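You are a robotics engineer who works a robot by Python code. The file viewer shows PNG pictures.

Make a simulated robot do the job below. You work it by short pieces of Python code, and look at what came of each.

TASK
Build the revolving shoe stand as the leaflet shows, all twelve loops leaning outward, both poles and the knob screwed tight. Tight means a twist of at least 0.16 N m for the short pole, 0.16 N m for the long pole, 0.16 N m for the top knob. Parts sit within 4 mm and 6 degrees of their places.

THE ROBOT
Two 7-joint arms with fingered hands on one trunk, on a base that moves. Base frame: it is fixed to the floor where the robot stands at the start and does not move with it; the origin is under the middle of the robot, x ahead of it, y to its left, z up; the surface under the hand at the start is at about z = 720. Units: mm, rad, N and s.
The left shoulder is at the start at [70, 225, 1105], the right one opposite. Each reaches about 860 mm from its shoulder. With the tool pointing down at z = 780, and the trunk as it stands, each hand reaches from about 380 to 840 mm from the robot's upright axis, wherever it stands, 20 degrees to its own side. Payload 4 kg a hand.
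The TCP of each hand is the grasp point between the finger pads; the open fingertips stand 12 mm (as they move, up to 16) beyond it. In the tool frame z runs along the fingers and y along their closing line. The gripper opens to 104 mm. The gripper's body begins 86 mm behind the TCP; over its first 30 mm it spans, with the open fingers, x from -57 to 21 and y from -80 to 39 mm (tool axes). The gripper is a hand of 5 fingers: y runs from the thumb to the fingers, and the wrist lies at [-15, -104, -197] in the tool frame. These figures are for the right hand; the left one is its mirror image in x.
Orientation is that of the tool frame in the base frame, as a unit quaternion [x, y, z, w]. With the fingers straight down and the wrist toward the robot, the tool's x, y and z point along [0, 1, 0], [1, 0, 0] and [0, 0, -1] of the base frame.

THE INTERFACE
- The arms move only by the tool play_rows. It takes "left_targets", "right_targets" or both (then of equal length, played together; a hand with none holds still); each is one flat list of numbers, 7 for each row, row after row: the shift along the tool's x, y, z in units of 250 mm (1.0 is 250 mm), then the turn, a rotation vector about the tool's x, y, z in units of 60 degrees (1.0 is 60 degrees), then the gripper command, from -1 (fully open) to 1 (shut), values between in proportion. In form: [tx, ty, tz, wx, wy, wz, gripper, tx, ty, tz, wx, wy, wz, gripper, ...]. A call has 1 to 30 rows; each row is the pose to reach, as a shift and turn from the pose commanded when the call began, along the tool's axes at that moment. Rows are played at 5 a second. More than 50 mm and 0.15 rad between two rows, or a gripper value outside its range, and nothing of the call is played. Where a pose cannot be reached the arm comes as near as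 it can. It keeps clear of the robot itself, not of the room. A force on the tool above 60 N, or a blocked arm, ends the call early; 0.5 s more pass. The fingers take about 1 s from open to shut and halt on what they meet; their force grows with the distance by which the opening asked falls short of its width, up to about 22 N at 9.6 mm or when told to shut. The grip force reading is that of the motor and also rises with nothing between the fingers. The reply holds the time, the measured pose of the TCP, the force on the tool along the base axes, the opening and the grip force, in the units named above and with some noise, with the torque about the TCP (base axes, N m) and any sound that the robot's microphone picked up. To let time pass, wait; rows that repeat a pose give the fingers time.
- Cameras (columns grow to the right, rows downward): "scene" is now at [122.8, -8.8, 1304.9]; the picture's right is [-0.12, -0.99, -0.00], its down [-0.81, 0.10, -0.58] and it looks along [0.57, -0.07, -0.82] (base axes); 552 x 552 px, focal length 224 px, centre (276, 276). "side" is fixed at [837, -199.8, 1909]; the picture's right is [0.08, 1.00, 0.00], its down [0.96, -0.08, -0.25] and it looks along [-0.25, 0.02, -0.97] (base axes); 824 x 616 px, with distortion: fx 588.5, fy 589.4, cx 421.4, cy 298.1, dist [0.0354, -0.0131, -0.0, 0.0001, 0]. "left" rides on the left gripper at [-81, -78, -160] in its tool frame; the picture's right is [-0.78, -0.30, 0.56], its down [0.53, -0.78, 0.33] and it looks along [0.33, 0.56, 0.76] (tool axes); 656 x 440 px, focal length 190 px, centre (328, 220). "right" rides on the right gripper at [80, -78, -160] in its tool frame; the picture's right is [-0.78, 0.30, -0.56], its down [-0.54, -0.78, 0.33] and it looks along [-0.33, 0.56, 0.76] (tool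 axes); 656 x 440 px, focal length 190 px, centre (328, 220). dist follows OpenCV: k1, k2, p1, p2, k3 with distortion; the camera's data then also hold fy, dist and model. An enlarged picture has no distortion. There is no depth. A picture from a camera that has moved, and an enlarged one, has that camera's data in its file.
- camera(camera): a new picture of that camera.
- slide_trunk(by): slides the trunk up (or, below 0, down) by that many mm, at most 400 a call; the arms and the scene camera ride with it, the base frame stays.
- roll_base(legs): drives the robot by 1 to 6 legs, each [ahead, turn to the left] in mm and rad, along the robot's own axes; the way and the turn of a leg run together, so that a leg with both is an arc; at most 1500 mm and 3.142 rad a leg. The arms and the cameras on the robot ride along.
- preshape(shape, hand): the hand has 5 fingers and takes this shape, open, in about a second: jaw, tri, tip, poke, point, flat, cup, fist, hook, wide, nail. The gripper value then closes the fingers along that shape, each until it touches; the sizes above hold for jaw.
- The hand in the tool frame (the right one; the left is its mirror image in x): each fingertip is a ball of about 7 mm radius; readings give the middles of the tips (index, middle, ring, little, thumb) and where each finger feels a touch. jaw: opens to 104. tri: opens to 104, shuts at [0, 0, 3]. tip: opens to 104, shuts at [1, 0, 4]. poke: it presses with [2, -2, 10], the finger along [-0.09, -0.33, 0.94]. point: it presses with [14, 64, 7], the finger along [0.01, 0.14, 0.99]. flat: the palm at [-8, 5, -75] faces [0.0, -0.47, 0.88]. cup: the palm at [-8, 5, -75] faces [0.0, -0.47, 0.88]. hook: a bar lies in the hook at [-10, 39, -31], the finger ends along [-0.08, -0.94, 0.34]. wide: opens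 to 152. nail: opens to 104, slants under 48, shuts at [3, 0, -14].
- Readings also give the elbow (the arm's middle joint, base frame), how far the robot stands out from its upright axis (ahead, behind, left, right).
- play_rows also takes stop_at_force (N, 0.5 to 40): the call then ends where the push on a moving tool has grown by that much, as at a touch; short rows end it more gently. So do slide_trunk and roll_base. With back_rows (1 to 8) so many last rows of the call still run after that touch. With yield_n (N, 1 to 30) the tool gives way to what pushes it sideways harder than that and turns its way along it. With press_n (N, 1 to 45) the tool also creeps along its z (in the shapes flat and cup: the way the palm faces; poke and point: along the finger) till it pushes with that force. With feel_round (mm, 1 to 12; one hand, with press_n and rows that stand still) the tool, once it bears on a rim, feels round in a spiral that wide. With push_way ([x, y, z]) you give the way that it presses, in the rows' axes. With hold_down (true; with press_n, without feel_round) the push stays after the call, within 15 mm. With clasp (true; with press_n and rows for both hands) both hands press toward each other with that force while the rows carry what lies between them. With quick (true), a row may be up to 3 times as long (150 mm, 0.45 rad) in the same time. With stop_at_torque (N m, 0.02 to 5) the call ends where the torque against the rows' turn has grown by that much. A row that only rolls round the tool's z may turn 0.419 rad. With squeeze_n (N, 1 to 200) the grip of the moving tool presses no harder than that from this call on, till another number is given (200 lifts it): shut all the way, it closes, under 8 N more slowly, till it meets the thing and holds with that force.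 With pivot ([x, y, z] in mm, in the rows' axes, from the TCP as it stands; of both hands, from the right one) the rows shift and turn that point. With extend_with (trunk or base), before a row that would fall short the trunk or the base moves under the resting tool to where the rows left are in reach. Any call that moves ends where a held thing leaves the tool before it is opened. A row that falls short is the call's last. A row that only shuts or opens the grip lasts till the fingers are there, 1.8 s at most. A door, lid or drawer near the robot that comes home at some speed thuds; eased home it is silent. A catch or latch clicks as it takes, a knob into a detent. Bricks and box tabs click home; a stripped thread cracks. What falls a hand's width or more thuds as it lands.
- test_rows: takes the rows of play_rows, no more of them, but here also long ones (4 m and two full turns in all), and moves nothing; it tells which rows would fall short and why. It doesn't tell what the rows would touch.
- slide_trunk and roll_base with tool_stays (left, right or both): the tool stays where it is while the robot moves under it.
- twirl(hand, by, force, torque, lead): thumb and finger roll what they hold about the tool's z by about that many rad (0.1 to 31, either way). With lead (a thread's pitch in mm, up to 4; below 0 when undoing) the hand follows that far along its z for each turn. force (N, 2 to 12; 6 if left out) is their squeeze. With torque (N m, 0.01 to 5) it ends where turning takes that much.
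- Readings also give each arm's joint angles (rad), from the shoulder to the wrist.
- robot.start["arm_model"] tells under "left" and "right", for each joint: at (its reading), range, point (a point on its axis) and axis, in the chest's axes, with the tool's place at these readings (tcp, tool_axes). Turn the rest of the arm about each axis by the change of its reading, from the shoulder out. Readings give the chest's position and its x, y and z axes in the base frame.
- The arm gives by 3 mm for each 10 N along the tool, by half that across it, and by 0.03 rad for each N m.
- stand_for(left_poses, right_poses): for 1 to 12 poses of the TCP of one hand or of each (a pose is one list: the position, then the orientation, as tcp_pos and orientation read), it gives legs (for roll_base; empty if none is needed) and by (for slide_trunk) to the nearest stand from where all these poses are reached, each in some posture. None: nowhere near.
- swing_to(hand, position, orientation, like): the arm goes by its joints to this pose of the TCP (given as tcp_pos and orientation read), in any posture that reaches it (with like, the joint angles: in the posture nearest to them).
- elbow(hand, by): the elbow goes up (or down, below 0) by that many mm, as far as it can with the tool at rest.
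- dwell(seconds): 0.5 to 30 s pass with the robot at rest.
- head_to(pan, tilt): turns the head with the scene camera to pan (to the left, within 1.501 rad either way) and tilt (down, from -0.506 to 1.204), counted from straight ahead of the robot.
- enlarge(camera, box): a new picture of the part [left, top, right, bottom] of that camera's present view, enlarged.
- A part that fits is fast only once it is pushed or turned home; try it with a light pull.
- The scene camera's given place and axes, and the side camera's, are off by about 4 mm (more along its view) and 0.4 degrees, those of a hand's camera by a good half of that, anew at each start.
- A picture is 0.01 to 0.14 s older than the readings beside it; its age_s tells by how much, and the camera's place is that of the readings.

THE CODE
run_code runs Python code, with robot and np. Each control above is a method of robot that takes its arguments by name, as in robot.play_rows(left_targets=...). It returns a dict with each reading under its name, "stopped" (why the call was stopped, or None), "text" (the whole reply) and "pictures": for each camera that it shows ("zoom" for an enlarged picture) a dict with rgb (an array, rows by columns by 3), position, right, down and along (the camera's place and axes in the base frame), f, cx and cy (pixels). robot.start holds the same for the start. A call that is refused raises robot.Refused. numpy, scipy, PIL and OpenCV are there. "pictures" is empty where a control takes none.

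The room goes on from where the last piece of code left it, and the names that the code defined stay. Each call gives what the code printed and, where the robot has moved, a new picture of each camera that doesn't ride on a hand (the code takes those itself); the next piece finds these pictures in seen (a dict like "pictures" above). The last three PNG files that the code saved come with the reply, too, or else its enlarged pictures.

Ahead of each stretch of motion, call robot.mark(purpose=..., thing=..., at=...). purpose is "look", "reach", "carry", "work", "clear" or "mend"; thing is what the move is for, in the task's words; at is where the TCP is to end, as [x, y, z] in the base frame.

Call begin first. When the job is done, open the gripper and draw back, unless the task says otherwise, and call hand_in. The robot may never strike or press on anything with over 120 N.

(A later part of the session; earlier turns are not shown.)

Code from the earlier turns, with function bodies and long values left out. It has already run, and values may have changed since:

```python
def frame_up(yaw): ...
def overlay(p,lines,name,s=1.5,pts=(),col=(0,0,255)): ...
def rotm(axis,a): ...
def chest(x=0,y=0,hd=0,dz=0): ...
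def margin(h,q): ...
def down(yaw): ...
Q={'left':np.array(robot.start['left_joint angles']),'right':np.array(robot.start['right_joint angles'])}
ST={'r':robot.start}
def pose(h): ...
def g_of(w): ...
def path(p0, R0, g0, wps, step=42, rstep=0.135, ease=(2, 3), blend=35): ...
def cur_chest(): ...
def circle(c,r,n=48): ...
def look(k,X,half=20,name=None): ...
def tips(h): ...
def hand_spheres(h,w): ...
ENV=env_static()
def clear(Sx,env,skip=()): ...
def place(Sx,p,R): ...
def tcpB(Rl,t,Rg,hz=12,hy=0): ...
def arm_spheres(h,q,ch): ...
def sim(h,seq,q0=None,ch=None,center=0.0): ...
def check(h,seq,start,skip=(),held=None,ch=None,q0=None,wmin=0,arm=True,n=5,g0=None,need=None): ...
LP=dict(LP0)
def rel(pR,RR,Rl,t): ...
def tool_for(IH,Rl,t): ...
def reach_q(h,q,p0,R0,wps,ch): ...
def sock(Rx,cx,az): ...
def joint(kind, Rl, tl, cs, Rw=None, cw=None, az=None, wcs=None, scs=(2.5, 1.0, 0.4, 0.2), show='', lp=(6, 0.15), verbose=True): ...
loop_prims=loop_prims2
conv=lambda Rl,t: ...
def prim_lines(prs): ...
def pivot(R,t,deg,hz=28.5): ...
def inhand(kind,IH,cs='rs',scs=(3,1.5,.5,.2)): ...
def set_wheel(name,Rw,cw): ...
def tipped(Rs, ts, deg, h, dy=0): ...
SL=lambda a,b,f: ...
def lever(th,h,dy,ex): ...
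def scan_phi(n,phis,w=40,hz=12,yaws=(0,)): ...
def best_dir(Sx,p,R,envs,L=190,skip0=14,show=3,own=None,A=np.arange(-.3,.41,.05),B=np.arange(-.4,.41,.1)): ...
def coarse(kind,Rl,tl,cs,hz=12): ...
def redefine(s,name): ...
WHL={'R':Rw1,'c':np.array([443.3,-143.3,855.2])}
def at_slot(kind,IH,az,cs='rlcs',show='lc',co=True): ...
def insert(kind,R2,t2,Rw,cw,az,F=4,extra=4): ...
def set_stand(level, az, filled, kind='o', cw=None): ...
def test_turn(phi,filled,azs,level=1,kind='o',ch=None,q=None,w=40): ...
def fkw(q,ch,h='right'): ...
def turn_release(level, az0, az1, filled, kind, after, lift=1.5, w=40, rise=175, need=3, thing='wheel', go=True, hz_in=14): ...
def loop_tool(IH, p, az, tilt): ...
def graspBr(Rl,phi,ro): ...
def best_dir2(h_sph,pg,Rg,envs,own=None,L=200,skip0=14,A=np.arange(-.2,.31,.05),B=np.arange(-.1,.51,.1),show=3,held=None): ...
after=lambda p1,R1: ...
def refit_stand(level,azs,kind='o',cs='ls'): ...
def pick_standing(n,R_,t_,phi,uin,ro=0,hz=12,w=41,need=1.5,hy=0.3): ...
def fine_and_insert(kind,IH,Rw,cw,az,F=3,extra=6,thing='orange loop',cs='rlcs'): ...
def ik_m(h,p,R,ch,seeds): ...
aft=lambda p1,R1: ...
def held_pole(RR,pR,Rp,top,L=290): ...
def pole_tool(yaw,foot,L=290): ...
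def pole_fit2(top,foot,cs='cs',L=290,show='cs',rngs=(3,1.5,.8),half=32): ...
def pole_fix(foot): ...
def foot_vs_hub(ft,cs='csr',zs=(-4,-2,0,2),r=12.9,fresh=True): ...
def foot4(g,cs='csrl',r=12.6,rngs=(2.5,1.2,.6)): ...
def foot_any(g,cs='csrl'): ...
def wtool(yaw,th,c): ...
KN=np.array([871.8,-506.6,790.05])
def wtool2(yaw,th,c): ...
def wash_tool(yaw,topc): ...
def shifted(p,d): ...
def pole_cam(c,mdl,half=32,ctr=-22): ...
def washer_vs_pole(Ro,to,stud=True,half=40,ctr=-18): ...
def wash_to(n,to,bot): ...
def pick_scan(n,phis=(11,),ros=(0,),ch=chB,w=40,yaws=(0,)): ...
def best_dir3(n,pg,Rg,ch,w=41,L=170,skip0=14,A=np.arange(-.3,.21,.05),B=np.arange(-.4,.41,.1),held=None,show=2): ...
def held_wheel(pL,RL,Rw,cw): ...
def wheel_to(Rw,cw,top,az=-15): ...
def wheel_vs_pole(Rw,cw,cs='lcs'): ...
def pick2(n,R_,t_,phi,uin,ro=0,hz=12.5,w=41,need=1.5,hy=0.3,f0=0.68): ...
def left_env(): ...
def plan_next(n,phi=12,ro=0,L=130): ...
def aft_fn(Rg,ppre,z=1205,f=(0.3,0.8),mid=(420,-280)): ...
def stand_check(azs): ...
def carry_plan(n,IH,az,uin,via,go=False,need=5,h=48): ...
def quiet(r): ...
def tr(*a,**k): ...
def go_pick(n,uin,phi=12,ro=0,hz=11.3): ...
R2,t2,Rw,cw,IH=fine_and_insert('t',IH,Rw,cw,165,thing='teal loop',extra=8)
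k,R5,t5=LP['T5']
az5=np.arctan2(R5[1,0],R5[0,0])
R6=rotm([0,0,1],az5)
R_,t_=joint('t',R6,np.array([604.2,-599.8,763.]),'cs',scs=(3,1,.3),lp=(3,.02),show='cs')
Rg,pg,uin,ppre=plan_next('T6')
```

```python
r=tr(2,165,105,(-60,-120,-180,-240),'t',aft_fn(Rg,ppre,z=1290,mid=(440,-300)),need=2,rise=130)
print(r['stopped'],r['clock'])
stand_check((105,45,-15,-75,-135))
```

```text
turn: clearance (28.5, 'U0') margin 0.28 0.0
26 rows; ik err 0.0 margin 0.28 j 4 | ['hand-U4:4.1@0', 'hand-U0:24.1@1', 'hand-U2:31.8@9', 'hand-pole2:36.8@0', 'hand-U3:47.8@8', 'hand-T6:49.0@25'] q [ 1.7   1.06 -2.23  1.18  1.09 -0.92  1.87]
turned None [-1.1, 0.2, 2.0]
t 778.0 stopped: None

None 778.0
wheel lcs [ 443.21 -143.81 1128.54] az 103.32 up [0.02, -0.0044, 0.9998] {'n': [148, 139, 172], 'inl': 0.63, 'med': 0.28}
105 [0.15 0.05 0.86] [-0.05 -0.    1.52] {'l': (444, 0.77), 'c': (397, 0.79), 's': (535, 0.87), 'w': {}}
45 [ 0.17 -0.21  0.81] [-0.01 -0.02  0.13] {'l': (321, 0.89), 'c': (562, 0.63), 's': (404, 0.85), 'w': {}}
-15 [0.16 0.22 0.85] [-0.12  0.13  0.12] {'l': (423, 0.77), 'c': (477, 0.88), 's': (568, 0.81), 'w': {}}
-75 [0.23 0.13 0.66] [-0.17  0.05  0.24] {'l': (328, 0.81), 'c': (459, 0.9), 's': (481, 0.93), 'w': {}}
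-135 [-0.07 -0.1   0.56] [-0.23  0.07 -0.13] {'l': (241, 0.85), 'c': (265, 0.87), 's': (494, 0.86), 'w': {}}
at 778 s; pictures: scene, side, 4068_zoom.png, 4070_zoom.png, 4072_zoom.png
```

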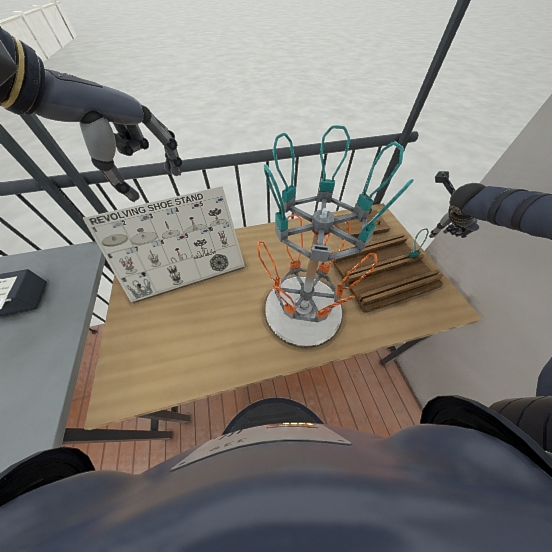

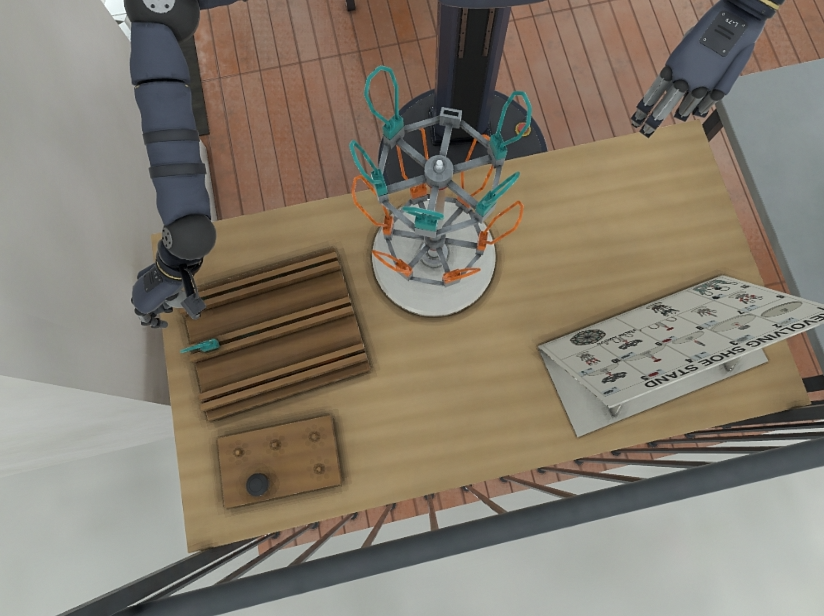

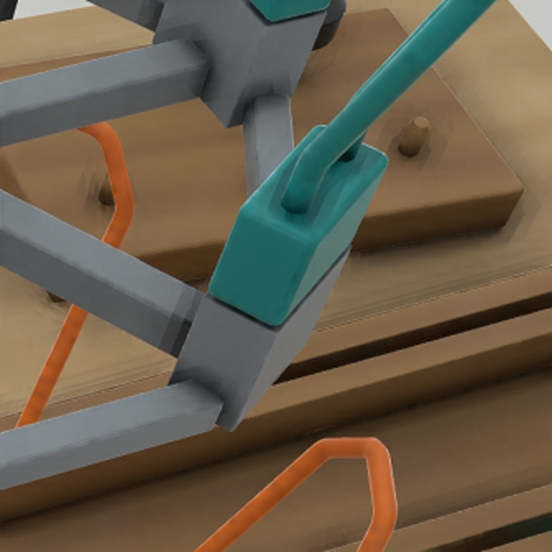

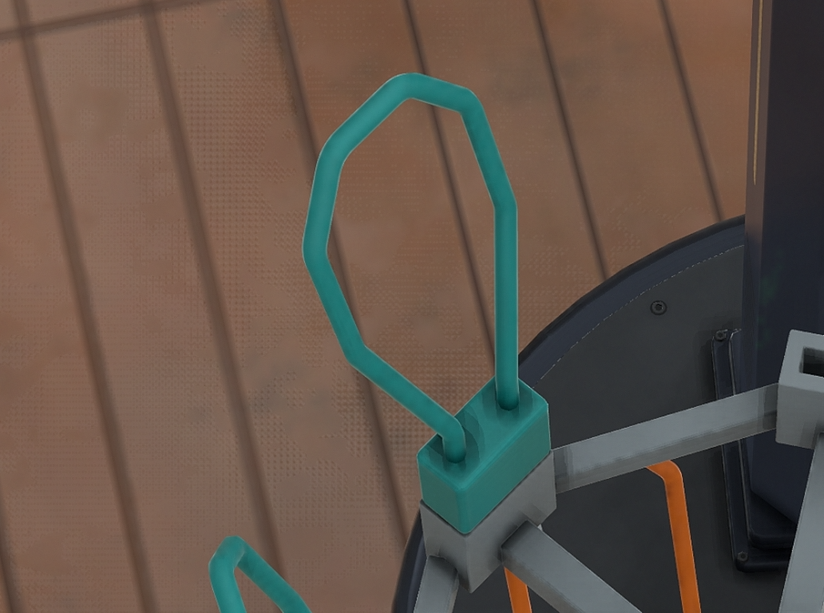

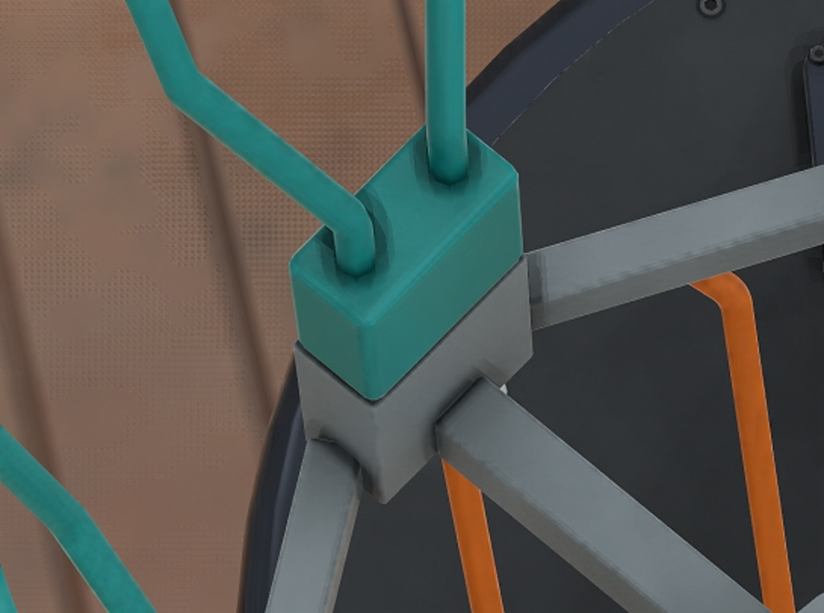

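```python
k,Rl,tl=LP['T6']
def nominal_IH(phi=12,ro=0,hz=11.3):
    Rg_=graspBr(Rl,phi,ro); pg_=tcpB(Rl,tl,Rg_,hz=hz,hy=0); return rel(pg_,Rg_,Rl,tl)
Rs,ts=sock(WHL['R'],WHL['c'],165)
for phi,ro in ((12,0),(12,8),(12,-8),(20,0)):
    IHn=nominal_IH(phi,ro); 
    for h in (100,48,28,0):
        p1,R1=tool_for(IHn,Rs,ts+Rs@[0,0,h]); q=reach_q('right',p1,R1,np.array([1.94,1.,-1.56,1.99,2.32,-1.22,-0.2])) if 0 else None
        seq=[(p1,R1,g_of(28))]*2
        qs,es=sim('right',seq*3,np.array([1.94,1.,-1.56,1.99,2.32,-1.22,-0.2]))
        print(phi,ro,h,'hand',clear(place(hand_spheres('right',28),p1,R1),ENV,('wheel2',))[:2],'open',clear(place(hand_spheres('right',40),p1,R1),ENV,('wheel2',))[:1],'arm',clear(arm_spheres('right',qs[-1],cur_chest()),ENV,())[:1],es[-1].round(1))
```

```text
12 0 100 hand [(46.7, 'U0'), (49.5, 'U4')] open [(43.6, 'U0')] arm [(127.7, 'U4')] 0.0
12 0 48 hand [(31.0, 'U0'), (34.6, 'U4')] open [(29.1, 'U0')] arm [(85.9, 'U4')] 0.0
12 0 28 hand [(27.3, 'U0'), (31.5, 'U4')] open [(25.6, 'U0')] arm [(70.5, 'U4')] 0.0
12 0 0 hand [(17.8, 'U4'), (29.4, 'U0')] open [(17.8, 'U4')] arm [(50.2, 'U4')] 0.0
12 8 100 hand [(43.4, 'U0'), (54.4, 'U4')] open [(40.0, 'U0')] arm [(131.3, 'U4')] 0.0
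12 8 48 hand [(25.2, 'U0'), (38.5, 'U4')] open [(23.4, 'U0')] arm [(90.2, 'U4')] 0.0
12 8 28 hand [(22.1, 'U0'), (37.0, 'U4')] open [(20.4, 'U0')] arm [(73.3, 'U4')] 0.0
12 8 0 hand [(23.3, 'U0'), (35.7, 'U4')] open [(22.5, 'U0')] arm [(50.0, 'U4')] 0.0
12 -8 100 hand [(44.9, 'U4'), (50.7, 'U0')] open [(41.5, 'U4')] arm [(121.8, 'U4')] 0.0
12 -8 48 hand [(28.7, 'U4'), (37.5, 'U0')] open [(26.9, 'U4')] arm [(84.5, 'U4')] 0.0
12 -8 28 hand [(22.3, 'U4'), (33.6, 'U0')] open [(22.3, 'U4')] arm [(67.0, 'U4')] 0.0
12 -8 0 hand [(-0.7, 'U4'), (33.6, 'U0')] open [(-0.7, 'U4')] arm [(40.4, 'U4')] 0.0
20 0 100 hand [(46.2, 'U0'), (48.7, 'U4')] open [(43.1, 'U0')] arm [(119.7, 'U4')] 0.0
20 0 48 hand [(29.5, 'U0'), (33.7, 'U4')] open [(27.6, 'U0')] arm [(79.0, 'U4')] 0.0
20 0 28 hand [(25.3, 'U0'), (30.3, 'U4')] open [(23.5, 'U0')] arm [(64.2, 'U4')] 0.0
20 0 0 hand [(21.4, 'U4'), (27.0, 'U0')] open [(21.4, 'U4')] arm [(44.9, 'U4')] 0.0
at 778 s; pictures: none, as the robot has not moved
```

```python
R2,t2,IH=go_pick('T6',uin)
print(IH)
```

```text
loop [ 604.2  -598.84  762.5 ] moved [0.05 0.61 0.13] turned [0.02 0.   0.12] {'r': (386, 0.98), 'c': (450, 0.93), 's': (326, 0.91), 'w': {}}
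8 rows; ik err 0.0 margin 0.44 j 3 | ['hand-table:47.9@7', 'hand-wall:104.8@0', 'arm-S4:152.1@7', 'hand-board:169.7@7', 'arm-U4:174.6@7'] q [ 1.27  0.8  -2.1   0.72  1.16 -0.69  1.87]
own 6.1
None [0.2, 0.4, -0.3] None off [-0.03 -1.3   0.24]
loop [ 604.39 -599.91  762.72] moved [ 0.19 -1.06  0.22] turned [ 0.16 -0.7   0.42] {'r': (312, 0.72), 'w': {}}
fingers in loop frame [[28.0, -0.7, 9.6], [-27.2, -0.9, 12.4]] camera ok True
grip 25.6 14.1 [[-0.4, 17.3, 3.7], None, None, None, [-0.5, -14.0, 2.2]]
(array([[ 0.01,  0.98,  0.21],
       [ 1.  , -0.01, -0.02],
       [-0.02,  0.21, -0.98]]), array([-1.72, -0.05, 14.26]))
at 781 s; pictures: scene, side, a.png
```

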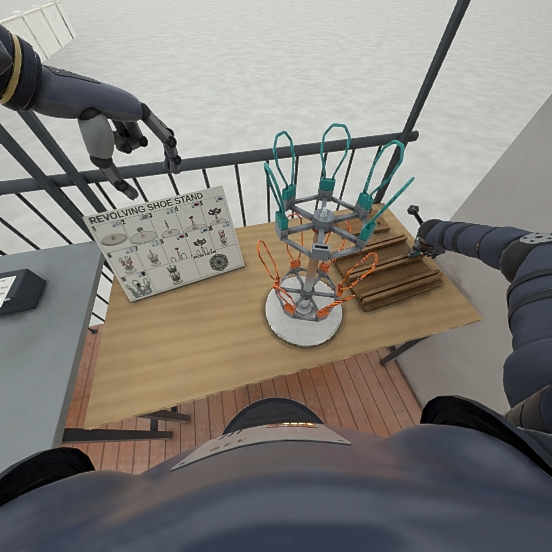

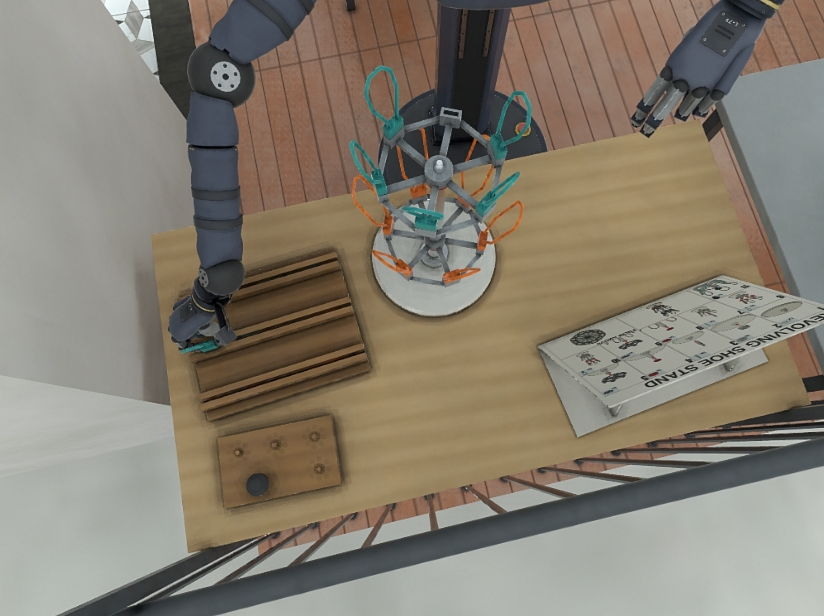

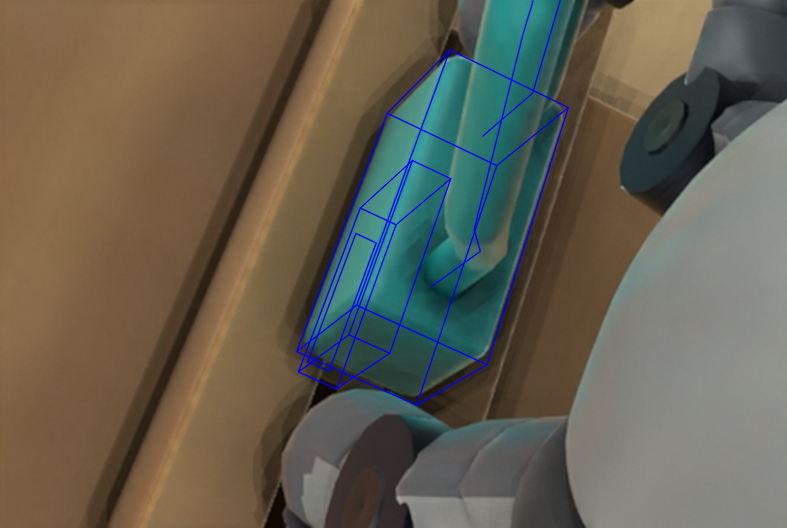

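```python
R3,t3=joint('t',R2,t2,'rcs',scs=(1.5,.5,.2),lp=(2,.02),show='rs')
print((tips('right')[[0,4]]-t3)@R3, rel(*pose('right'),R3,t3))
T6env=ENV.get('T6')
for via in ([((450,-540,1110),.33),((400,-330,1320),.68),((365,-170,1335),.93),((358,-122,1265),1)],
            [((450,-540,1110),.33),((390,-340,1310),.68),((365,-170,1325),.95),((358,-122,1255),1)],
            [((440,-540,1090),.35),((290,-330,1215),.72),((275,-160,1235),.97)]):
    print(carry_plan('T6',IH,165,uin,via,go=False))
```

```text
loop [ 604.9  -600.97  762.48] moved [ 0.52 -1.07 -0.23] turned [-0.18  0.01  0.58] {'r': (294, 0.7), 'c': (159, 0.54), 's': (369, 0.63), 'w': {}}
[[ 20.26  -1.01  10.8 ]
 [-19.23  -0.58  11.35]] (array([[ 0.02,  0.98,  0.21],
       [ 1.  , -0.02, -0.02],
       [-0.01,  0.21, -0.98]]), array([-1.51,  1.11, 14.54]))
29 rows; ik err 0.0 margin 0.4 j 6 | ['held-wheel2:25.9@28', 'hand-U0:34.2@28', 'hand-U4:41.2@28', 'held-U4:46.4@21', 'hand-wheel2:51.0@28', 'held-U0:60.9@27', 'hand-pole2:76.6@28'] q [ 2.04  0.98 -1.6   2.01  2.3  -1.2  -0.15]
[ 359.62 -118.38 1192.63]
29 rows; ik err 0.0 margin 0.39 j 6 | ['held-wheel2:25.9@28', 'hand-U0:34.2@28', 'held-U4:36.6@21', 'hand-U4:41.2@28', 'hand-wheel2:51.0@28', 'held-U0:60.9@28', 'hand-pole2:76.6@28'] q [ 2.06  0.98 -1.62  2.01  2.3  -1.2  -0.16]
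[ 359.62 -118.38 1192.63]
28 rows; ik err 0.0 margin 0.29 j 4 | ['hand-U4:16.6@22', 'held-wheel2:25.9@27', 'hand-U0:34.2@27', 'hand-wheel2:51.0@27', 'held-U4:53.3@25', 'held-U0:60.9@27', 'hand-pole2:76.6@27'] q [ 2.12  0.98 -1.7   2.01  2.33 -1.17 -0.19]
[ 359.62 -118.38 1192.63]
at 781 s; pictures: a.png, b.png
```

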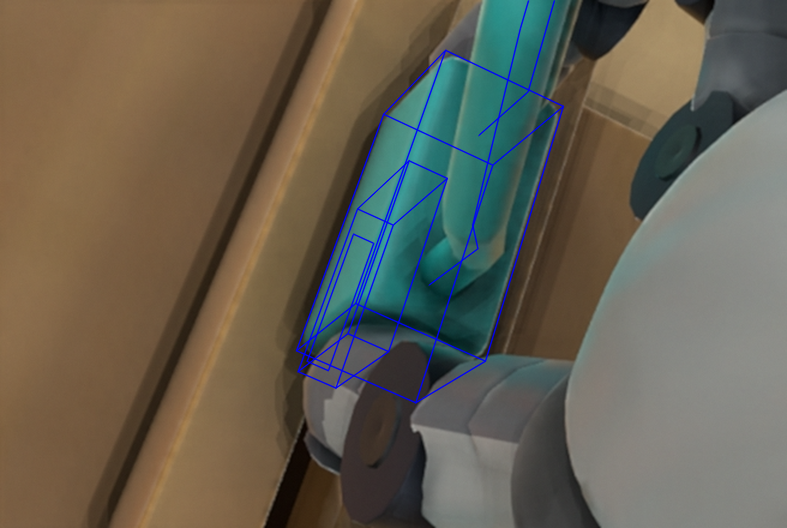

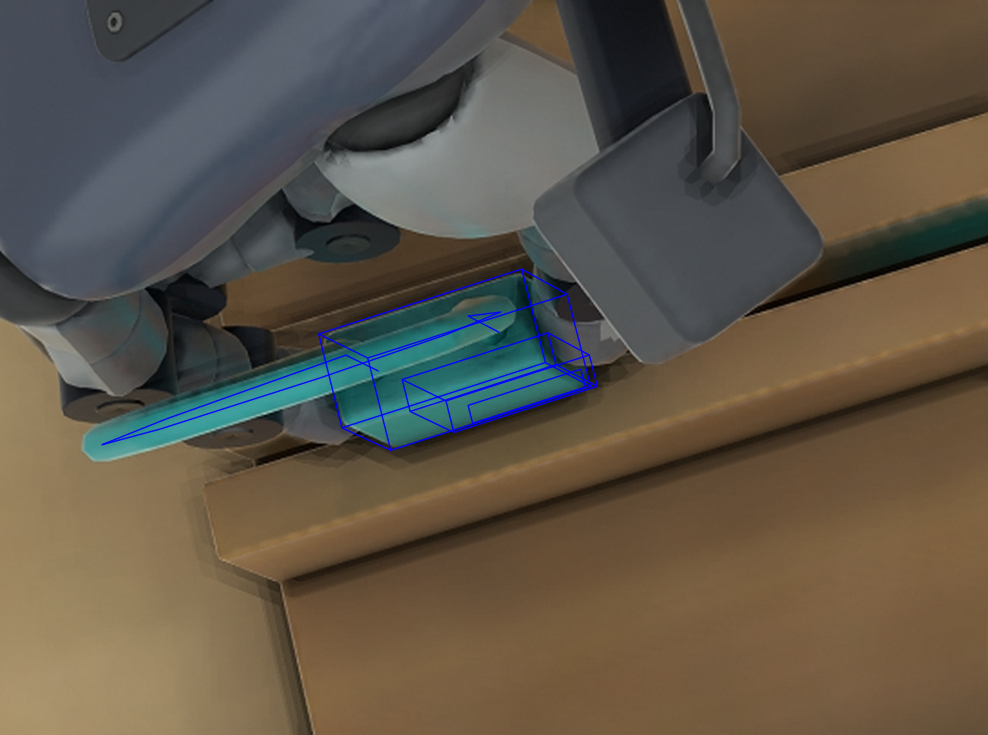

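```python
IH=rel(*pose('right'),R3,t3)
via=[((450,-540,1110),.33),((390,-340,1310),.68),((365,-170,1325),.95),((358,-122,1255),1)]
R2,t2,Rw,cw,IH=carry_plan('T6',IH,165,uin,via,go=True)
print(IH)
```

```text
29 rows; ik err 0.0 margin 0.39 j 6 | ['held-wheel2:25.9@28', 'hand-U0:35.1@28', 'held-U4:36.3@21', 'hand-U4:40.1@28', 'hand-wheel2:51.2@28', 'held-U0:60.8@28', 'hand-pole2:76.2@28'] q [ 2.06  0.99 -1.62  2.01  2.3  -1.2  -0.15]
787.6 None 25.1 [-0.1, 0.0, -0.5]
coarse [(np.float64(3.72), np.float64(0.0), np.float64(1.5)), (np.float64(3.74), np.float64(-1.0), np.float64(1.5)), (np.float64(4.37), np.float64(-1.0), np.float64(0.0))]
wheel lcs [ 443.26 -143.66 1128.29] az 103.35 up [0.0218, -0.0051, 0.9997] {'n': [130, 136, 153], 'inl': 0.64, 'med': 0.28}
loop [ 361.83 -111.77 1175.76] moved [ 0.75  1.04 -1.48] turned [-0.73 -0.8  -0.48] {'r': (300, 0.56), 'l': (233, 0.7), 'c': (524, 0.93), 's': (122, 0.89), 'w': {'l': 0.73, 'c': 0.7, 's': 0.77}}
wheel [ 443.74 -143.26 1128.44] up [0.023, -0.005, 1.0] slot az 163.4 | tongue tip in slot [ 6.27 -1.87 23.31] block [ 6.64 -1.44 45.31] rot [-1.13  0.98 -1.03]
(array([[ 0.01,  0.97,  0.23],
       [ 1.  , -0.01, -0.01],
       [-0.  ,  0.23, -0.97]]), array([-2.23,  2.05, 15.86]))
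at 788 s; pictures: scene, side, a.png, b.png
```

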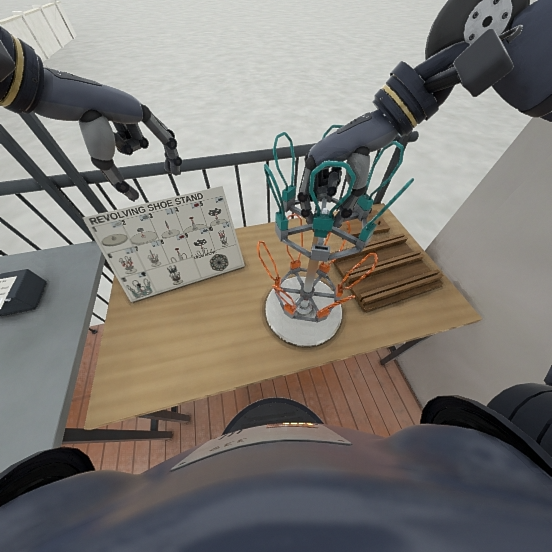

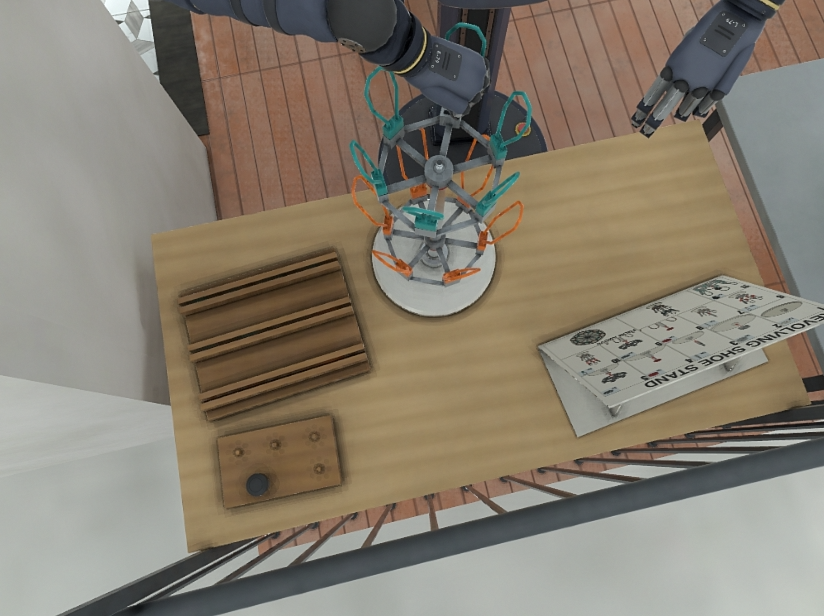

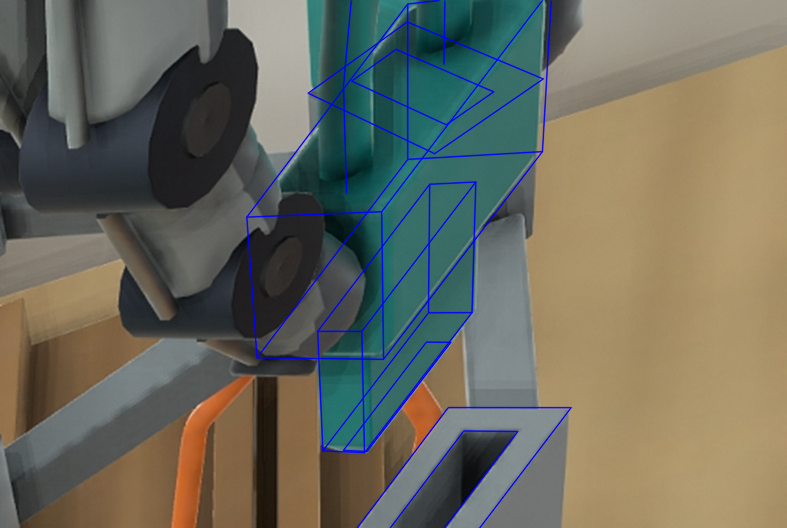

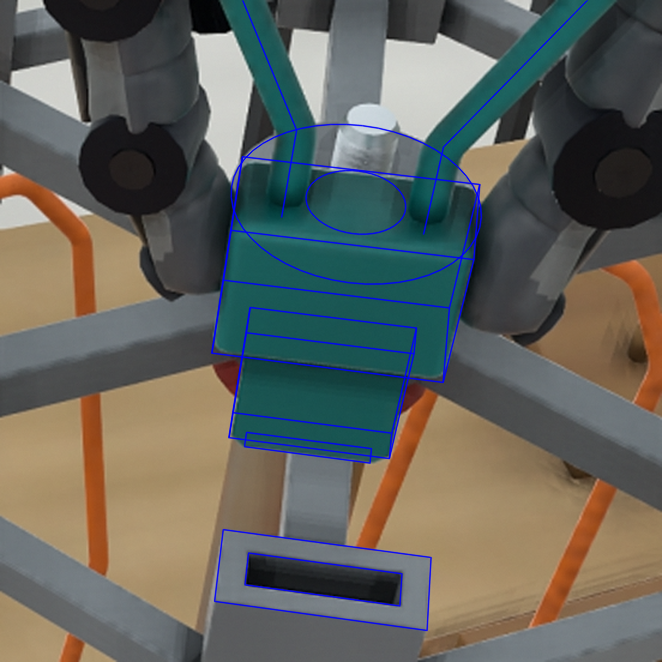

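```python
R2,t2,Rw,cw,IH=fine_and_insert('t',IH,Rw,cw,165,thing='teal loop',extra=8)
```

```text
4 rows; ik err 0.0 margin 0.48 j 4 | ['held-wheel2:6.5@3', 'hand-U0:29.0@0', 'hand-wheel2:33.4@3', 'hand-U4:34.7@3', 'held-U0:53.6@0'] q [ 2.01  1.01 -1.63  2.03  2.28 -1.16 -0.18]
wheel lcs [ 443.45 -143.68 1128.52] az 103.33 up [0.0173, -0.0049, 0.9998] {'n': [128, 116, 131], 'inl': 0.61, 'med': 0.26}
loop [ 355.51 -119.77 1157.22] moved [0.01 0.14 0.11] turned [ 0.03 -0.07  0.02] {'r': (278, 0.66), 'l': (264, 0.73), 'c': (531, 0.88), 's': (127, 0.86), 'w': {'l': 0.62, 'c': 0.67, 's': 0.77}}
wheel [ 441.7  -144.98 1127.06] up [0.019, -0.005, 1.0] slot az 163.4 | tongue tip in slot [-0.53  0.51  6.39] block [-0.48  0.37 28.39] rot [0.35 0.11 0.21]
t 791.6 stopped in row 10 (right hand): the force on the tool changed by as much as was asked; the commanded pose now lies on the row's line, as far along as the tool got [-1.3, 0.8, 1.4] 26.5 []
wheel lcs [ 441.42 -143.45 1127.57] az 102.97 up [-0.0126, 0.0051, 0.9999] {'n': [107, 85, 134], 'inl': 0.54, 'med': 0.38}
coarse [(np.float64(2.92), np.float64(-2.0), 1.5), (np.float64(3.87), np.float64(-1.0), 1.5), (np.float64(4.03), np.float64(-3.0), 1.5)]
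loop [ 356.4  -117.32 1125.53] moved [-0.29  0.63 -0.04] turned [ 0.37 -0.62 -1.12] {'r': (294, 0.73), 'l': (284, 0.71), 'c': (490, 0.91), 's': (128, 0.91), 'w': {'l': 0.48, 'c': 0.6, 's': 0.66}}
wheel [ 441.86 -143.59 1126.9 ] up [-0.018, 0.015, 1.0] slot az 162.9 | tongue tip in slot [ -0.2   -0.37 -21.44] block [-0.09 -0.58  0.56] rot [ 0.56  0.27 -0.33]
at 792 s; pictures: scene, side, a.png, b.png
```

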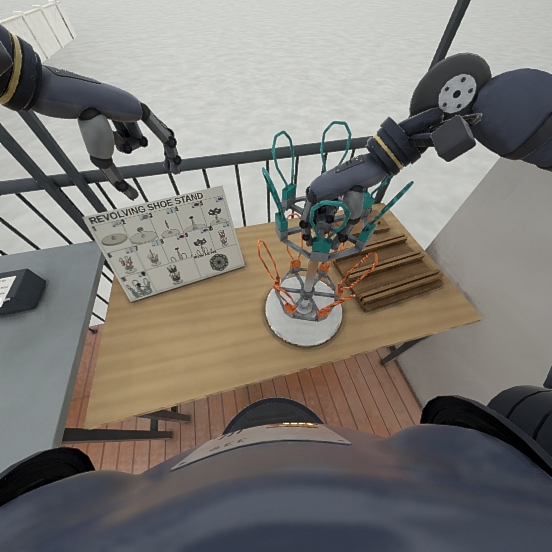

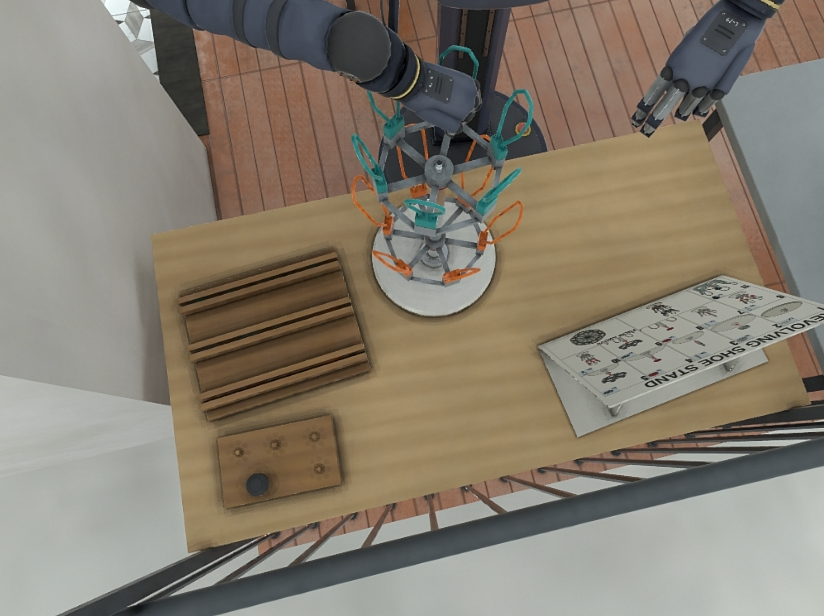

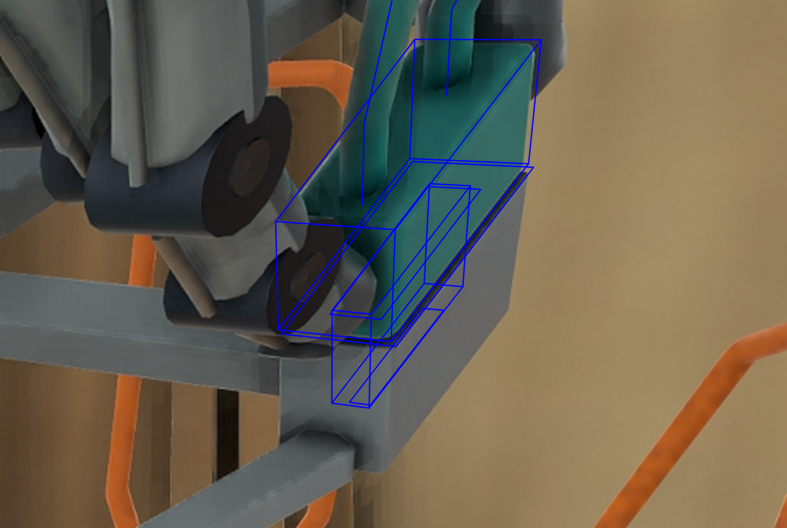

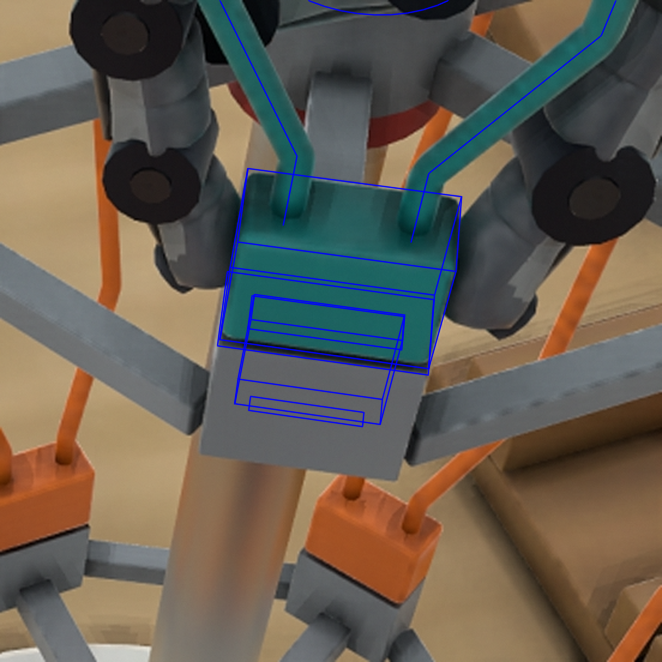

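```python
for i,k in enumerate('slc'):
    try:
        p=look(k,KN-[0,0,20],45)
        overlay(p,circle(KN-[0,0,7],20)+circle(KN-[0,0,22],20)+circle(KN-[0,0,48.4],11),'abc'[i]+'.png',s=1.0)
    except Exception as e: print(k,e)
print(ST['r']['text'])
```

```text
clock: 791.6
left_tcp_pos: [430.1, 141.0, 1232.8]
left_orientation: [0.913, 0.405, 0.018, 0.041]
left_contact_force: [-0.2, -0.8, 0.1]
left_wrist_torque: [-0.01, 0.01, 0.0]
left_width: 57.3
left_finger_force: 0.1
left_shape: tri
left_fingertips: [[-8.6, 35.0, 4.3], [8.9, 35.7, 4.0], [25.4, -7.4, -56.1], [35.5, -7.7, -61.8], [0.1, -37.3, 2.6]]
left_joint angles: [1.585, 0.874, -0.873, 2.058, -1.552, 1.532, -2.683]
left_elbow: [265.4, 470.5, 1235.0]
right_tcp_pos: [357.5, -118.4, 1141.6]
right_orientation: [0.145, 0.982, 0.016, -0.122]
right_contact_force: [-1.3, 0.8, 1.4]
right_wrist_torque: [0.04, -0.03, 0.01]
right_width: 26.5
right_finger_force: 13.8
right_shape: tip
right_fingertips: [[0.2, 21.2, 3.5], [-7.6, -2.6, -59.0], [-25.2, -4.0, -66.6], [-37.0, -5.7, -71.1], [1.0, -19.9, 2.9]]
right_touch: [[0.8, 17.1, 4.2], -, -, -, [0.9, -14.4, 3.4]]
right_joint angles: [1.972, 1.026, -1.677, 2.082, 2.232, -1.096, -0.199]
right_elbow: [220.1, -496.0, 1292.1]
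right joints allow a turn about the tool's z of: [3.665, -2.793]
trunk travel left (down, up): [-715.0, 225.0]
robot x, y, heading: [-25.0, 1.6, 0.001]
stands out: [515.0, 270.0, 547.0, 564.0]
chest position: [-24.4, -0.2, 1220.0]
chest axes: [[1.0, 0.005, 0.0002], [-0.005, 1.0, -0.0002], [-0.0002, 0.0002, 1.0]]
head pan, tilt: [-0.117, 0.955]
stopped in row 10 (right hand): the force on the tool changed by as much as was asked; the commanded pose now lies on the row's line, as far along as the tool got
at 792 s; pictures: a.png, b.png, c.png
```

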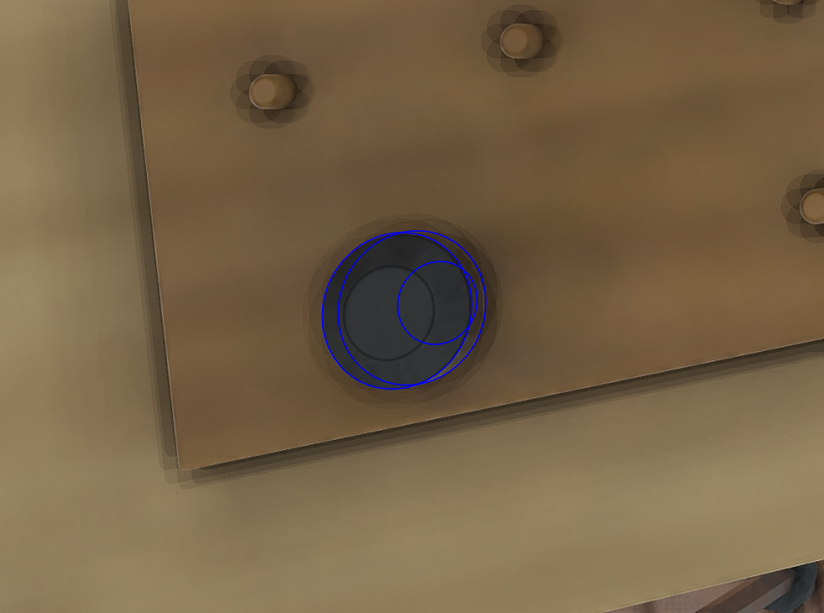

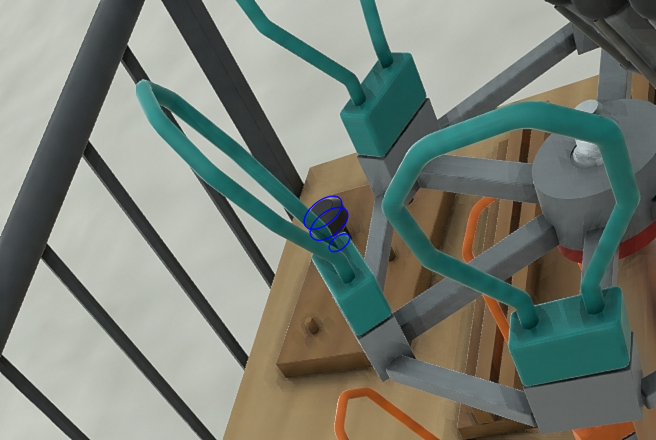

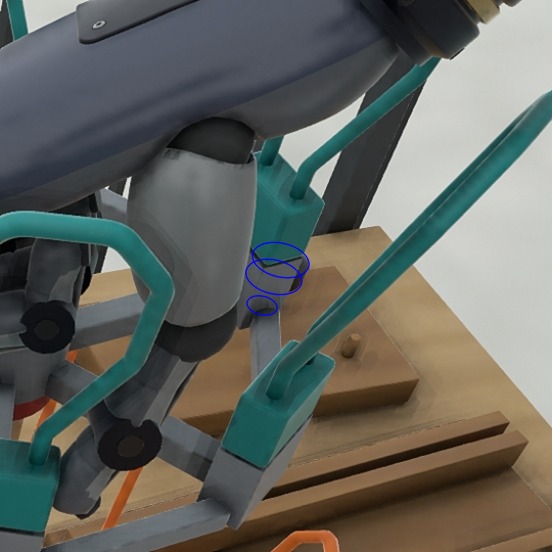

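```python
set_stand(2,163,(0,-60,-120,-180,-240,-300),'t')
pk_=KN-[0,0,14]
q0=np.array([1.27,0.8,-2.1,0.72,1.16,-0.69,1.87])
for bx in (100,135,170):
  for dz in (-60,0,50,110):
    ch=chest(bx,0,0,dz); out=[]
    for yaw in (-45,-30,-15,0,15):
        R=down(yaw); qs,es=sim('right',[(pk_+[0,0,h],R,0) for h in (150,150,150,100,50,0,0,0)],q0,ch)
        c=clear(arm_spheres('right',qs[-1],ch),ENV,('leftarm',))[0]
        out.append(f"{yaw}: e{es[-1]:.0f} m{margin('right',qs[-1]).min():.2f} {c[1]}{c[0]:.0f}")
    print(bx,dz,' | '.join(out))
```

```text
100 -60 -45: e28 m0.04 S4-26 | -30: e24 m0.05 S4-18 | -15: e29 m0.04 S4-9 | 0: e45 m0.36 S429 | 15: e65 m0.34 S434
100 0 -45: e45 m0.04 S4-20 | -30: e41 m0.04 S4-11 | -15: e46 m0.05 S4-4 | 0: e57 m0.05 S43 | 15: e64 m0.08 S411
100 50 -45: e70 m0.27 S439 | -30: e65 m0.05 S45 | -15: e71 m0.04 S49 | 0: e78 m0.36 S448 | 15: e77 m0.08 S426
100 110 -45: e106 m0.05 S423 | -30: e105 m0.05 S424 | -15: e111 m0.05 S426 | 0: e106 m0.37 S463 | 15: e116 m0.37 S467
135 -60 -45: e0 m0.52 S45 | -30: e0 m0.57 S417 | -15: e0 m0.50 S419 | 0: e0 m0.21 S41 | 15: e28 m0.34 S418
135 0 -45: e0 m0.35 S411 | -30: e0 m0.42 S424 | -15: e0 m0.31 S420 | 0: e15 m0.04 S4-0 | 15: e40 m0.34 S431
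135 50 -45: e8 m0.04 wheel27 | -30: e4 m0.03 S411 | -15: e9 m0.05 S417 | 0: e38 m0.34 S445 | 15: e56 m0.34 S448
135 110 -45: e55 m0.26 U527 | -30: e45 m0.06 U520 | -15: e59 m0.35 U545 | 0: e71 m0.35 U550 | 15: e85 m0.34 U553
170 -60 -45: e0 m0.48 S415 | -30: e0 m0.49 S522 | -15: e0 m0.54 S523 | 0: e0 m0.66 S523 | 15: e0 m0.48 S412
170 0 -45: e0 m0.47 wheel236 | -30: e0 m0.48 wheel243 | -15: e0 m0.55 S445 | 0: e0 m0.61 S439 | 15: e0 m0.26 S417
170 50 -45: e0 m0.48 wheel230 | -30: e0 m0.49 wheel237 | -15: e0 m0.59 wheel240 | 0: e0 m0.43 wheel236 | 15: e15 m0.05 wheel219
170 110 -45: e0 m0.31 U59 | -30: e0 m0.38 U516 | -15: e0 m0.24 U517 | 0: e24 m0.34 U529 | 15: e45 m0.35 U532
at 792 s; pictures: none, as the robot has not moved
```

```python
p0,R0=pose('right'); Rk=down(-22); D=168; DZ=-115
ptop=np.array([KN[0]-D,KN[1],915-DZ])
def aft_k(p1,R1): return [(np.array([440,-300,1292.]),SL(R1,Rk,0.3),g_of(54)),(np.array([620,-490,1170.]),SL(R1,Rk,0.8),None),(ptop,Rk,None)]
tr(2,163,163,(-60,-120,-180,-240,-300),'t',aft_k,need=-50,rise=130,go=False)
g=g_of(40); rad=np.array([np.cos(np.radians(163)),np.sin(np.radians(163)),0])
s2=path(p0,R0,g,[(p0-rad*11+[0,0,26],None,None),(p0-rad*22+[0,0,130],None,None)]+aft_k(p0,R0),rstep=0.143)
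qe=sim('right',s2)[0][-1]; ch=cur_chest()
SR=np.r_[arm_spheres('right',qe,ch),place(hand_spheres('right',54),ptop,Rk)]
pl,Rl_=pose('left'); SLf=np.r_[arm_spheres('left',Q['left'],ch),place(hand_spheres('left',60),pl,Rl_)]
for name,legs in (('roll first',[(0,0),(D,0),(D,DZ)]),('trunk first',[(0,0),(0,DZ),(D,DZ)])):
    o=[]
    for S in (SR,SLf):
        b=[]
        for a,c in zip(legs[:-1],legs[1:]):
            b.append(min(clear(S+[a[0]+(c[0]-a[0])*f,0,a[1]+(c[1]-a[1])*f,0],ENV,('leftarm',))[0] for f in np.linspace(0,1,9)))
        o.append(b)
    print(name,o)
ch2=(ch[0]+[D,0,DZ],ch[1]); pa=ptop+[D,0,DZ]
s3=path(pa,Rk,g_of(54),[(KN-[0,0,12],Rk,None)]); check('right',s3,(pa,Rk),skip=('knob','leftarm'),ch=ch2,q0=qe,g0=g_of(54),n=8)
```

```text
23 rows; ik err 0.0 margin 0.43 j 4 | ['hand-U5:2.2@0', 'hand-U4:19.1@0', 'hand-U0:25.6@2', 'hand-U3:30.2@9', 'hand-pole2:34.9@0', 'arm-U4:50.3@0'] q [ 1.73  0.78 -1.96  0.74  1.6  -0.87  0.42]

roll first [[(36.4, 'U4'), (36.4, 'U4')], [(129.1, 'U0'), (155.9, 'U0')]]
trunk first [[(141.9, 'rack'), (57.5, 'wheel2')], [(125.8, 'U0'), (137.7, 'U0')]]
7 rows; ik err 0.0 margin 0.54 j 4 | ['hand-board:25.9@6', 'hand-pegs:30.9@6', 'arm-S4:34.7@6', 'arm-wheel2:48.3@6', 'hand-table:48.5@6', 'arm-U4:54.7@6', 'arm-S5:57.1@6', 'hand-rail:64.8@0'] q [ 1.45  0.69 -1.93  0.58  1.66 -0.64  0.39]
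at 792 s; pictures: none, as the robot has not moved
```

```python
r=tr(2,163,163,(-60,-120,-180,-240,-300),'t',aft_k,need=2,rise=130)
print(r['stopped'],r['clock'],r['right_elbow'],r['right_joint angles'],r['chest position'])
stand_check((165,105,45,-15,-75,-135))
```

```text
23 rows; ik err 0.0 margin 0.43 j 4 | ['hand-U5:2.2@0', 'hand-U4:19.1@0', 'hand-U0:25.6@2', 'hand-U3:30.2@9', 'hand-pole2:34.9@0', 'arm-U4:50.3@0'] q [ 1.73  0.78 -1.96  0.74  1.6  -0.87  0.42]
t 797.5 stopped: None

None 797.5 [289.8, -444.9, 1248.1] [1.71, 0.791, -1.909, 0.757, 1.557, -0.878, 0.435] [-23.8, -0.8, 1222.2]
wheel lcs [ 442.98 -143.92 1128.46] az 103.5 up [0.0, 0.0004, 1.0] {'n': [111, 106, 153], 'inl': 0.54, 'med': 0.35}
165 [ 0.02 -0.2   0.83] [-0.03  0.08  0.03] {'l': (352, 0.69), 'c': (517, 0.86), 's': (522, 0.88), 'w': {}}
105 [0.29 0.16 0.78] [-0.08  0.1   1.52] {'l': (429, 0.78), 'c': (387, 0.8), 's': (536, 0.87), 'w': {}}
45 [ 0.16 -0.06  0.63] [-0.11  0.01  0.12] {'l': (312, 0.89), 'c': (564, 0.67), 's': (382, 0.87), 'w': {}}
-15 [0.01 0.22 0.74] [-0.16  0.06  0.1 ] {'l': (420, 0.77), 'c': (530, 0.8), 's': (616, 0.85), 'w': {}}
-75 [0.22 0.06 0.59] [-0.14 -0.06  0.24] {'l': (318, 0.87), 'c': (476, 0.86), 's': (468, 0.9), 'w': {}}
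-135 [ 0.17 -0.25  0.72] [-0.07 -0.06 -0.16] {'l': (451, 0.43), 'c': (270, 0.85), 's': (492, 0.87), 'w': {}}
at 797 s; pictures: scene, side, 4355_zoom.png, 4357_zoom.png, 4359_zoom.png
```

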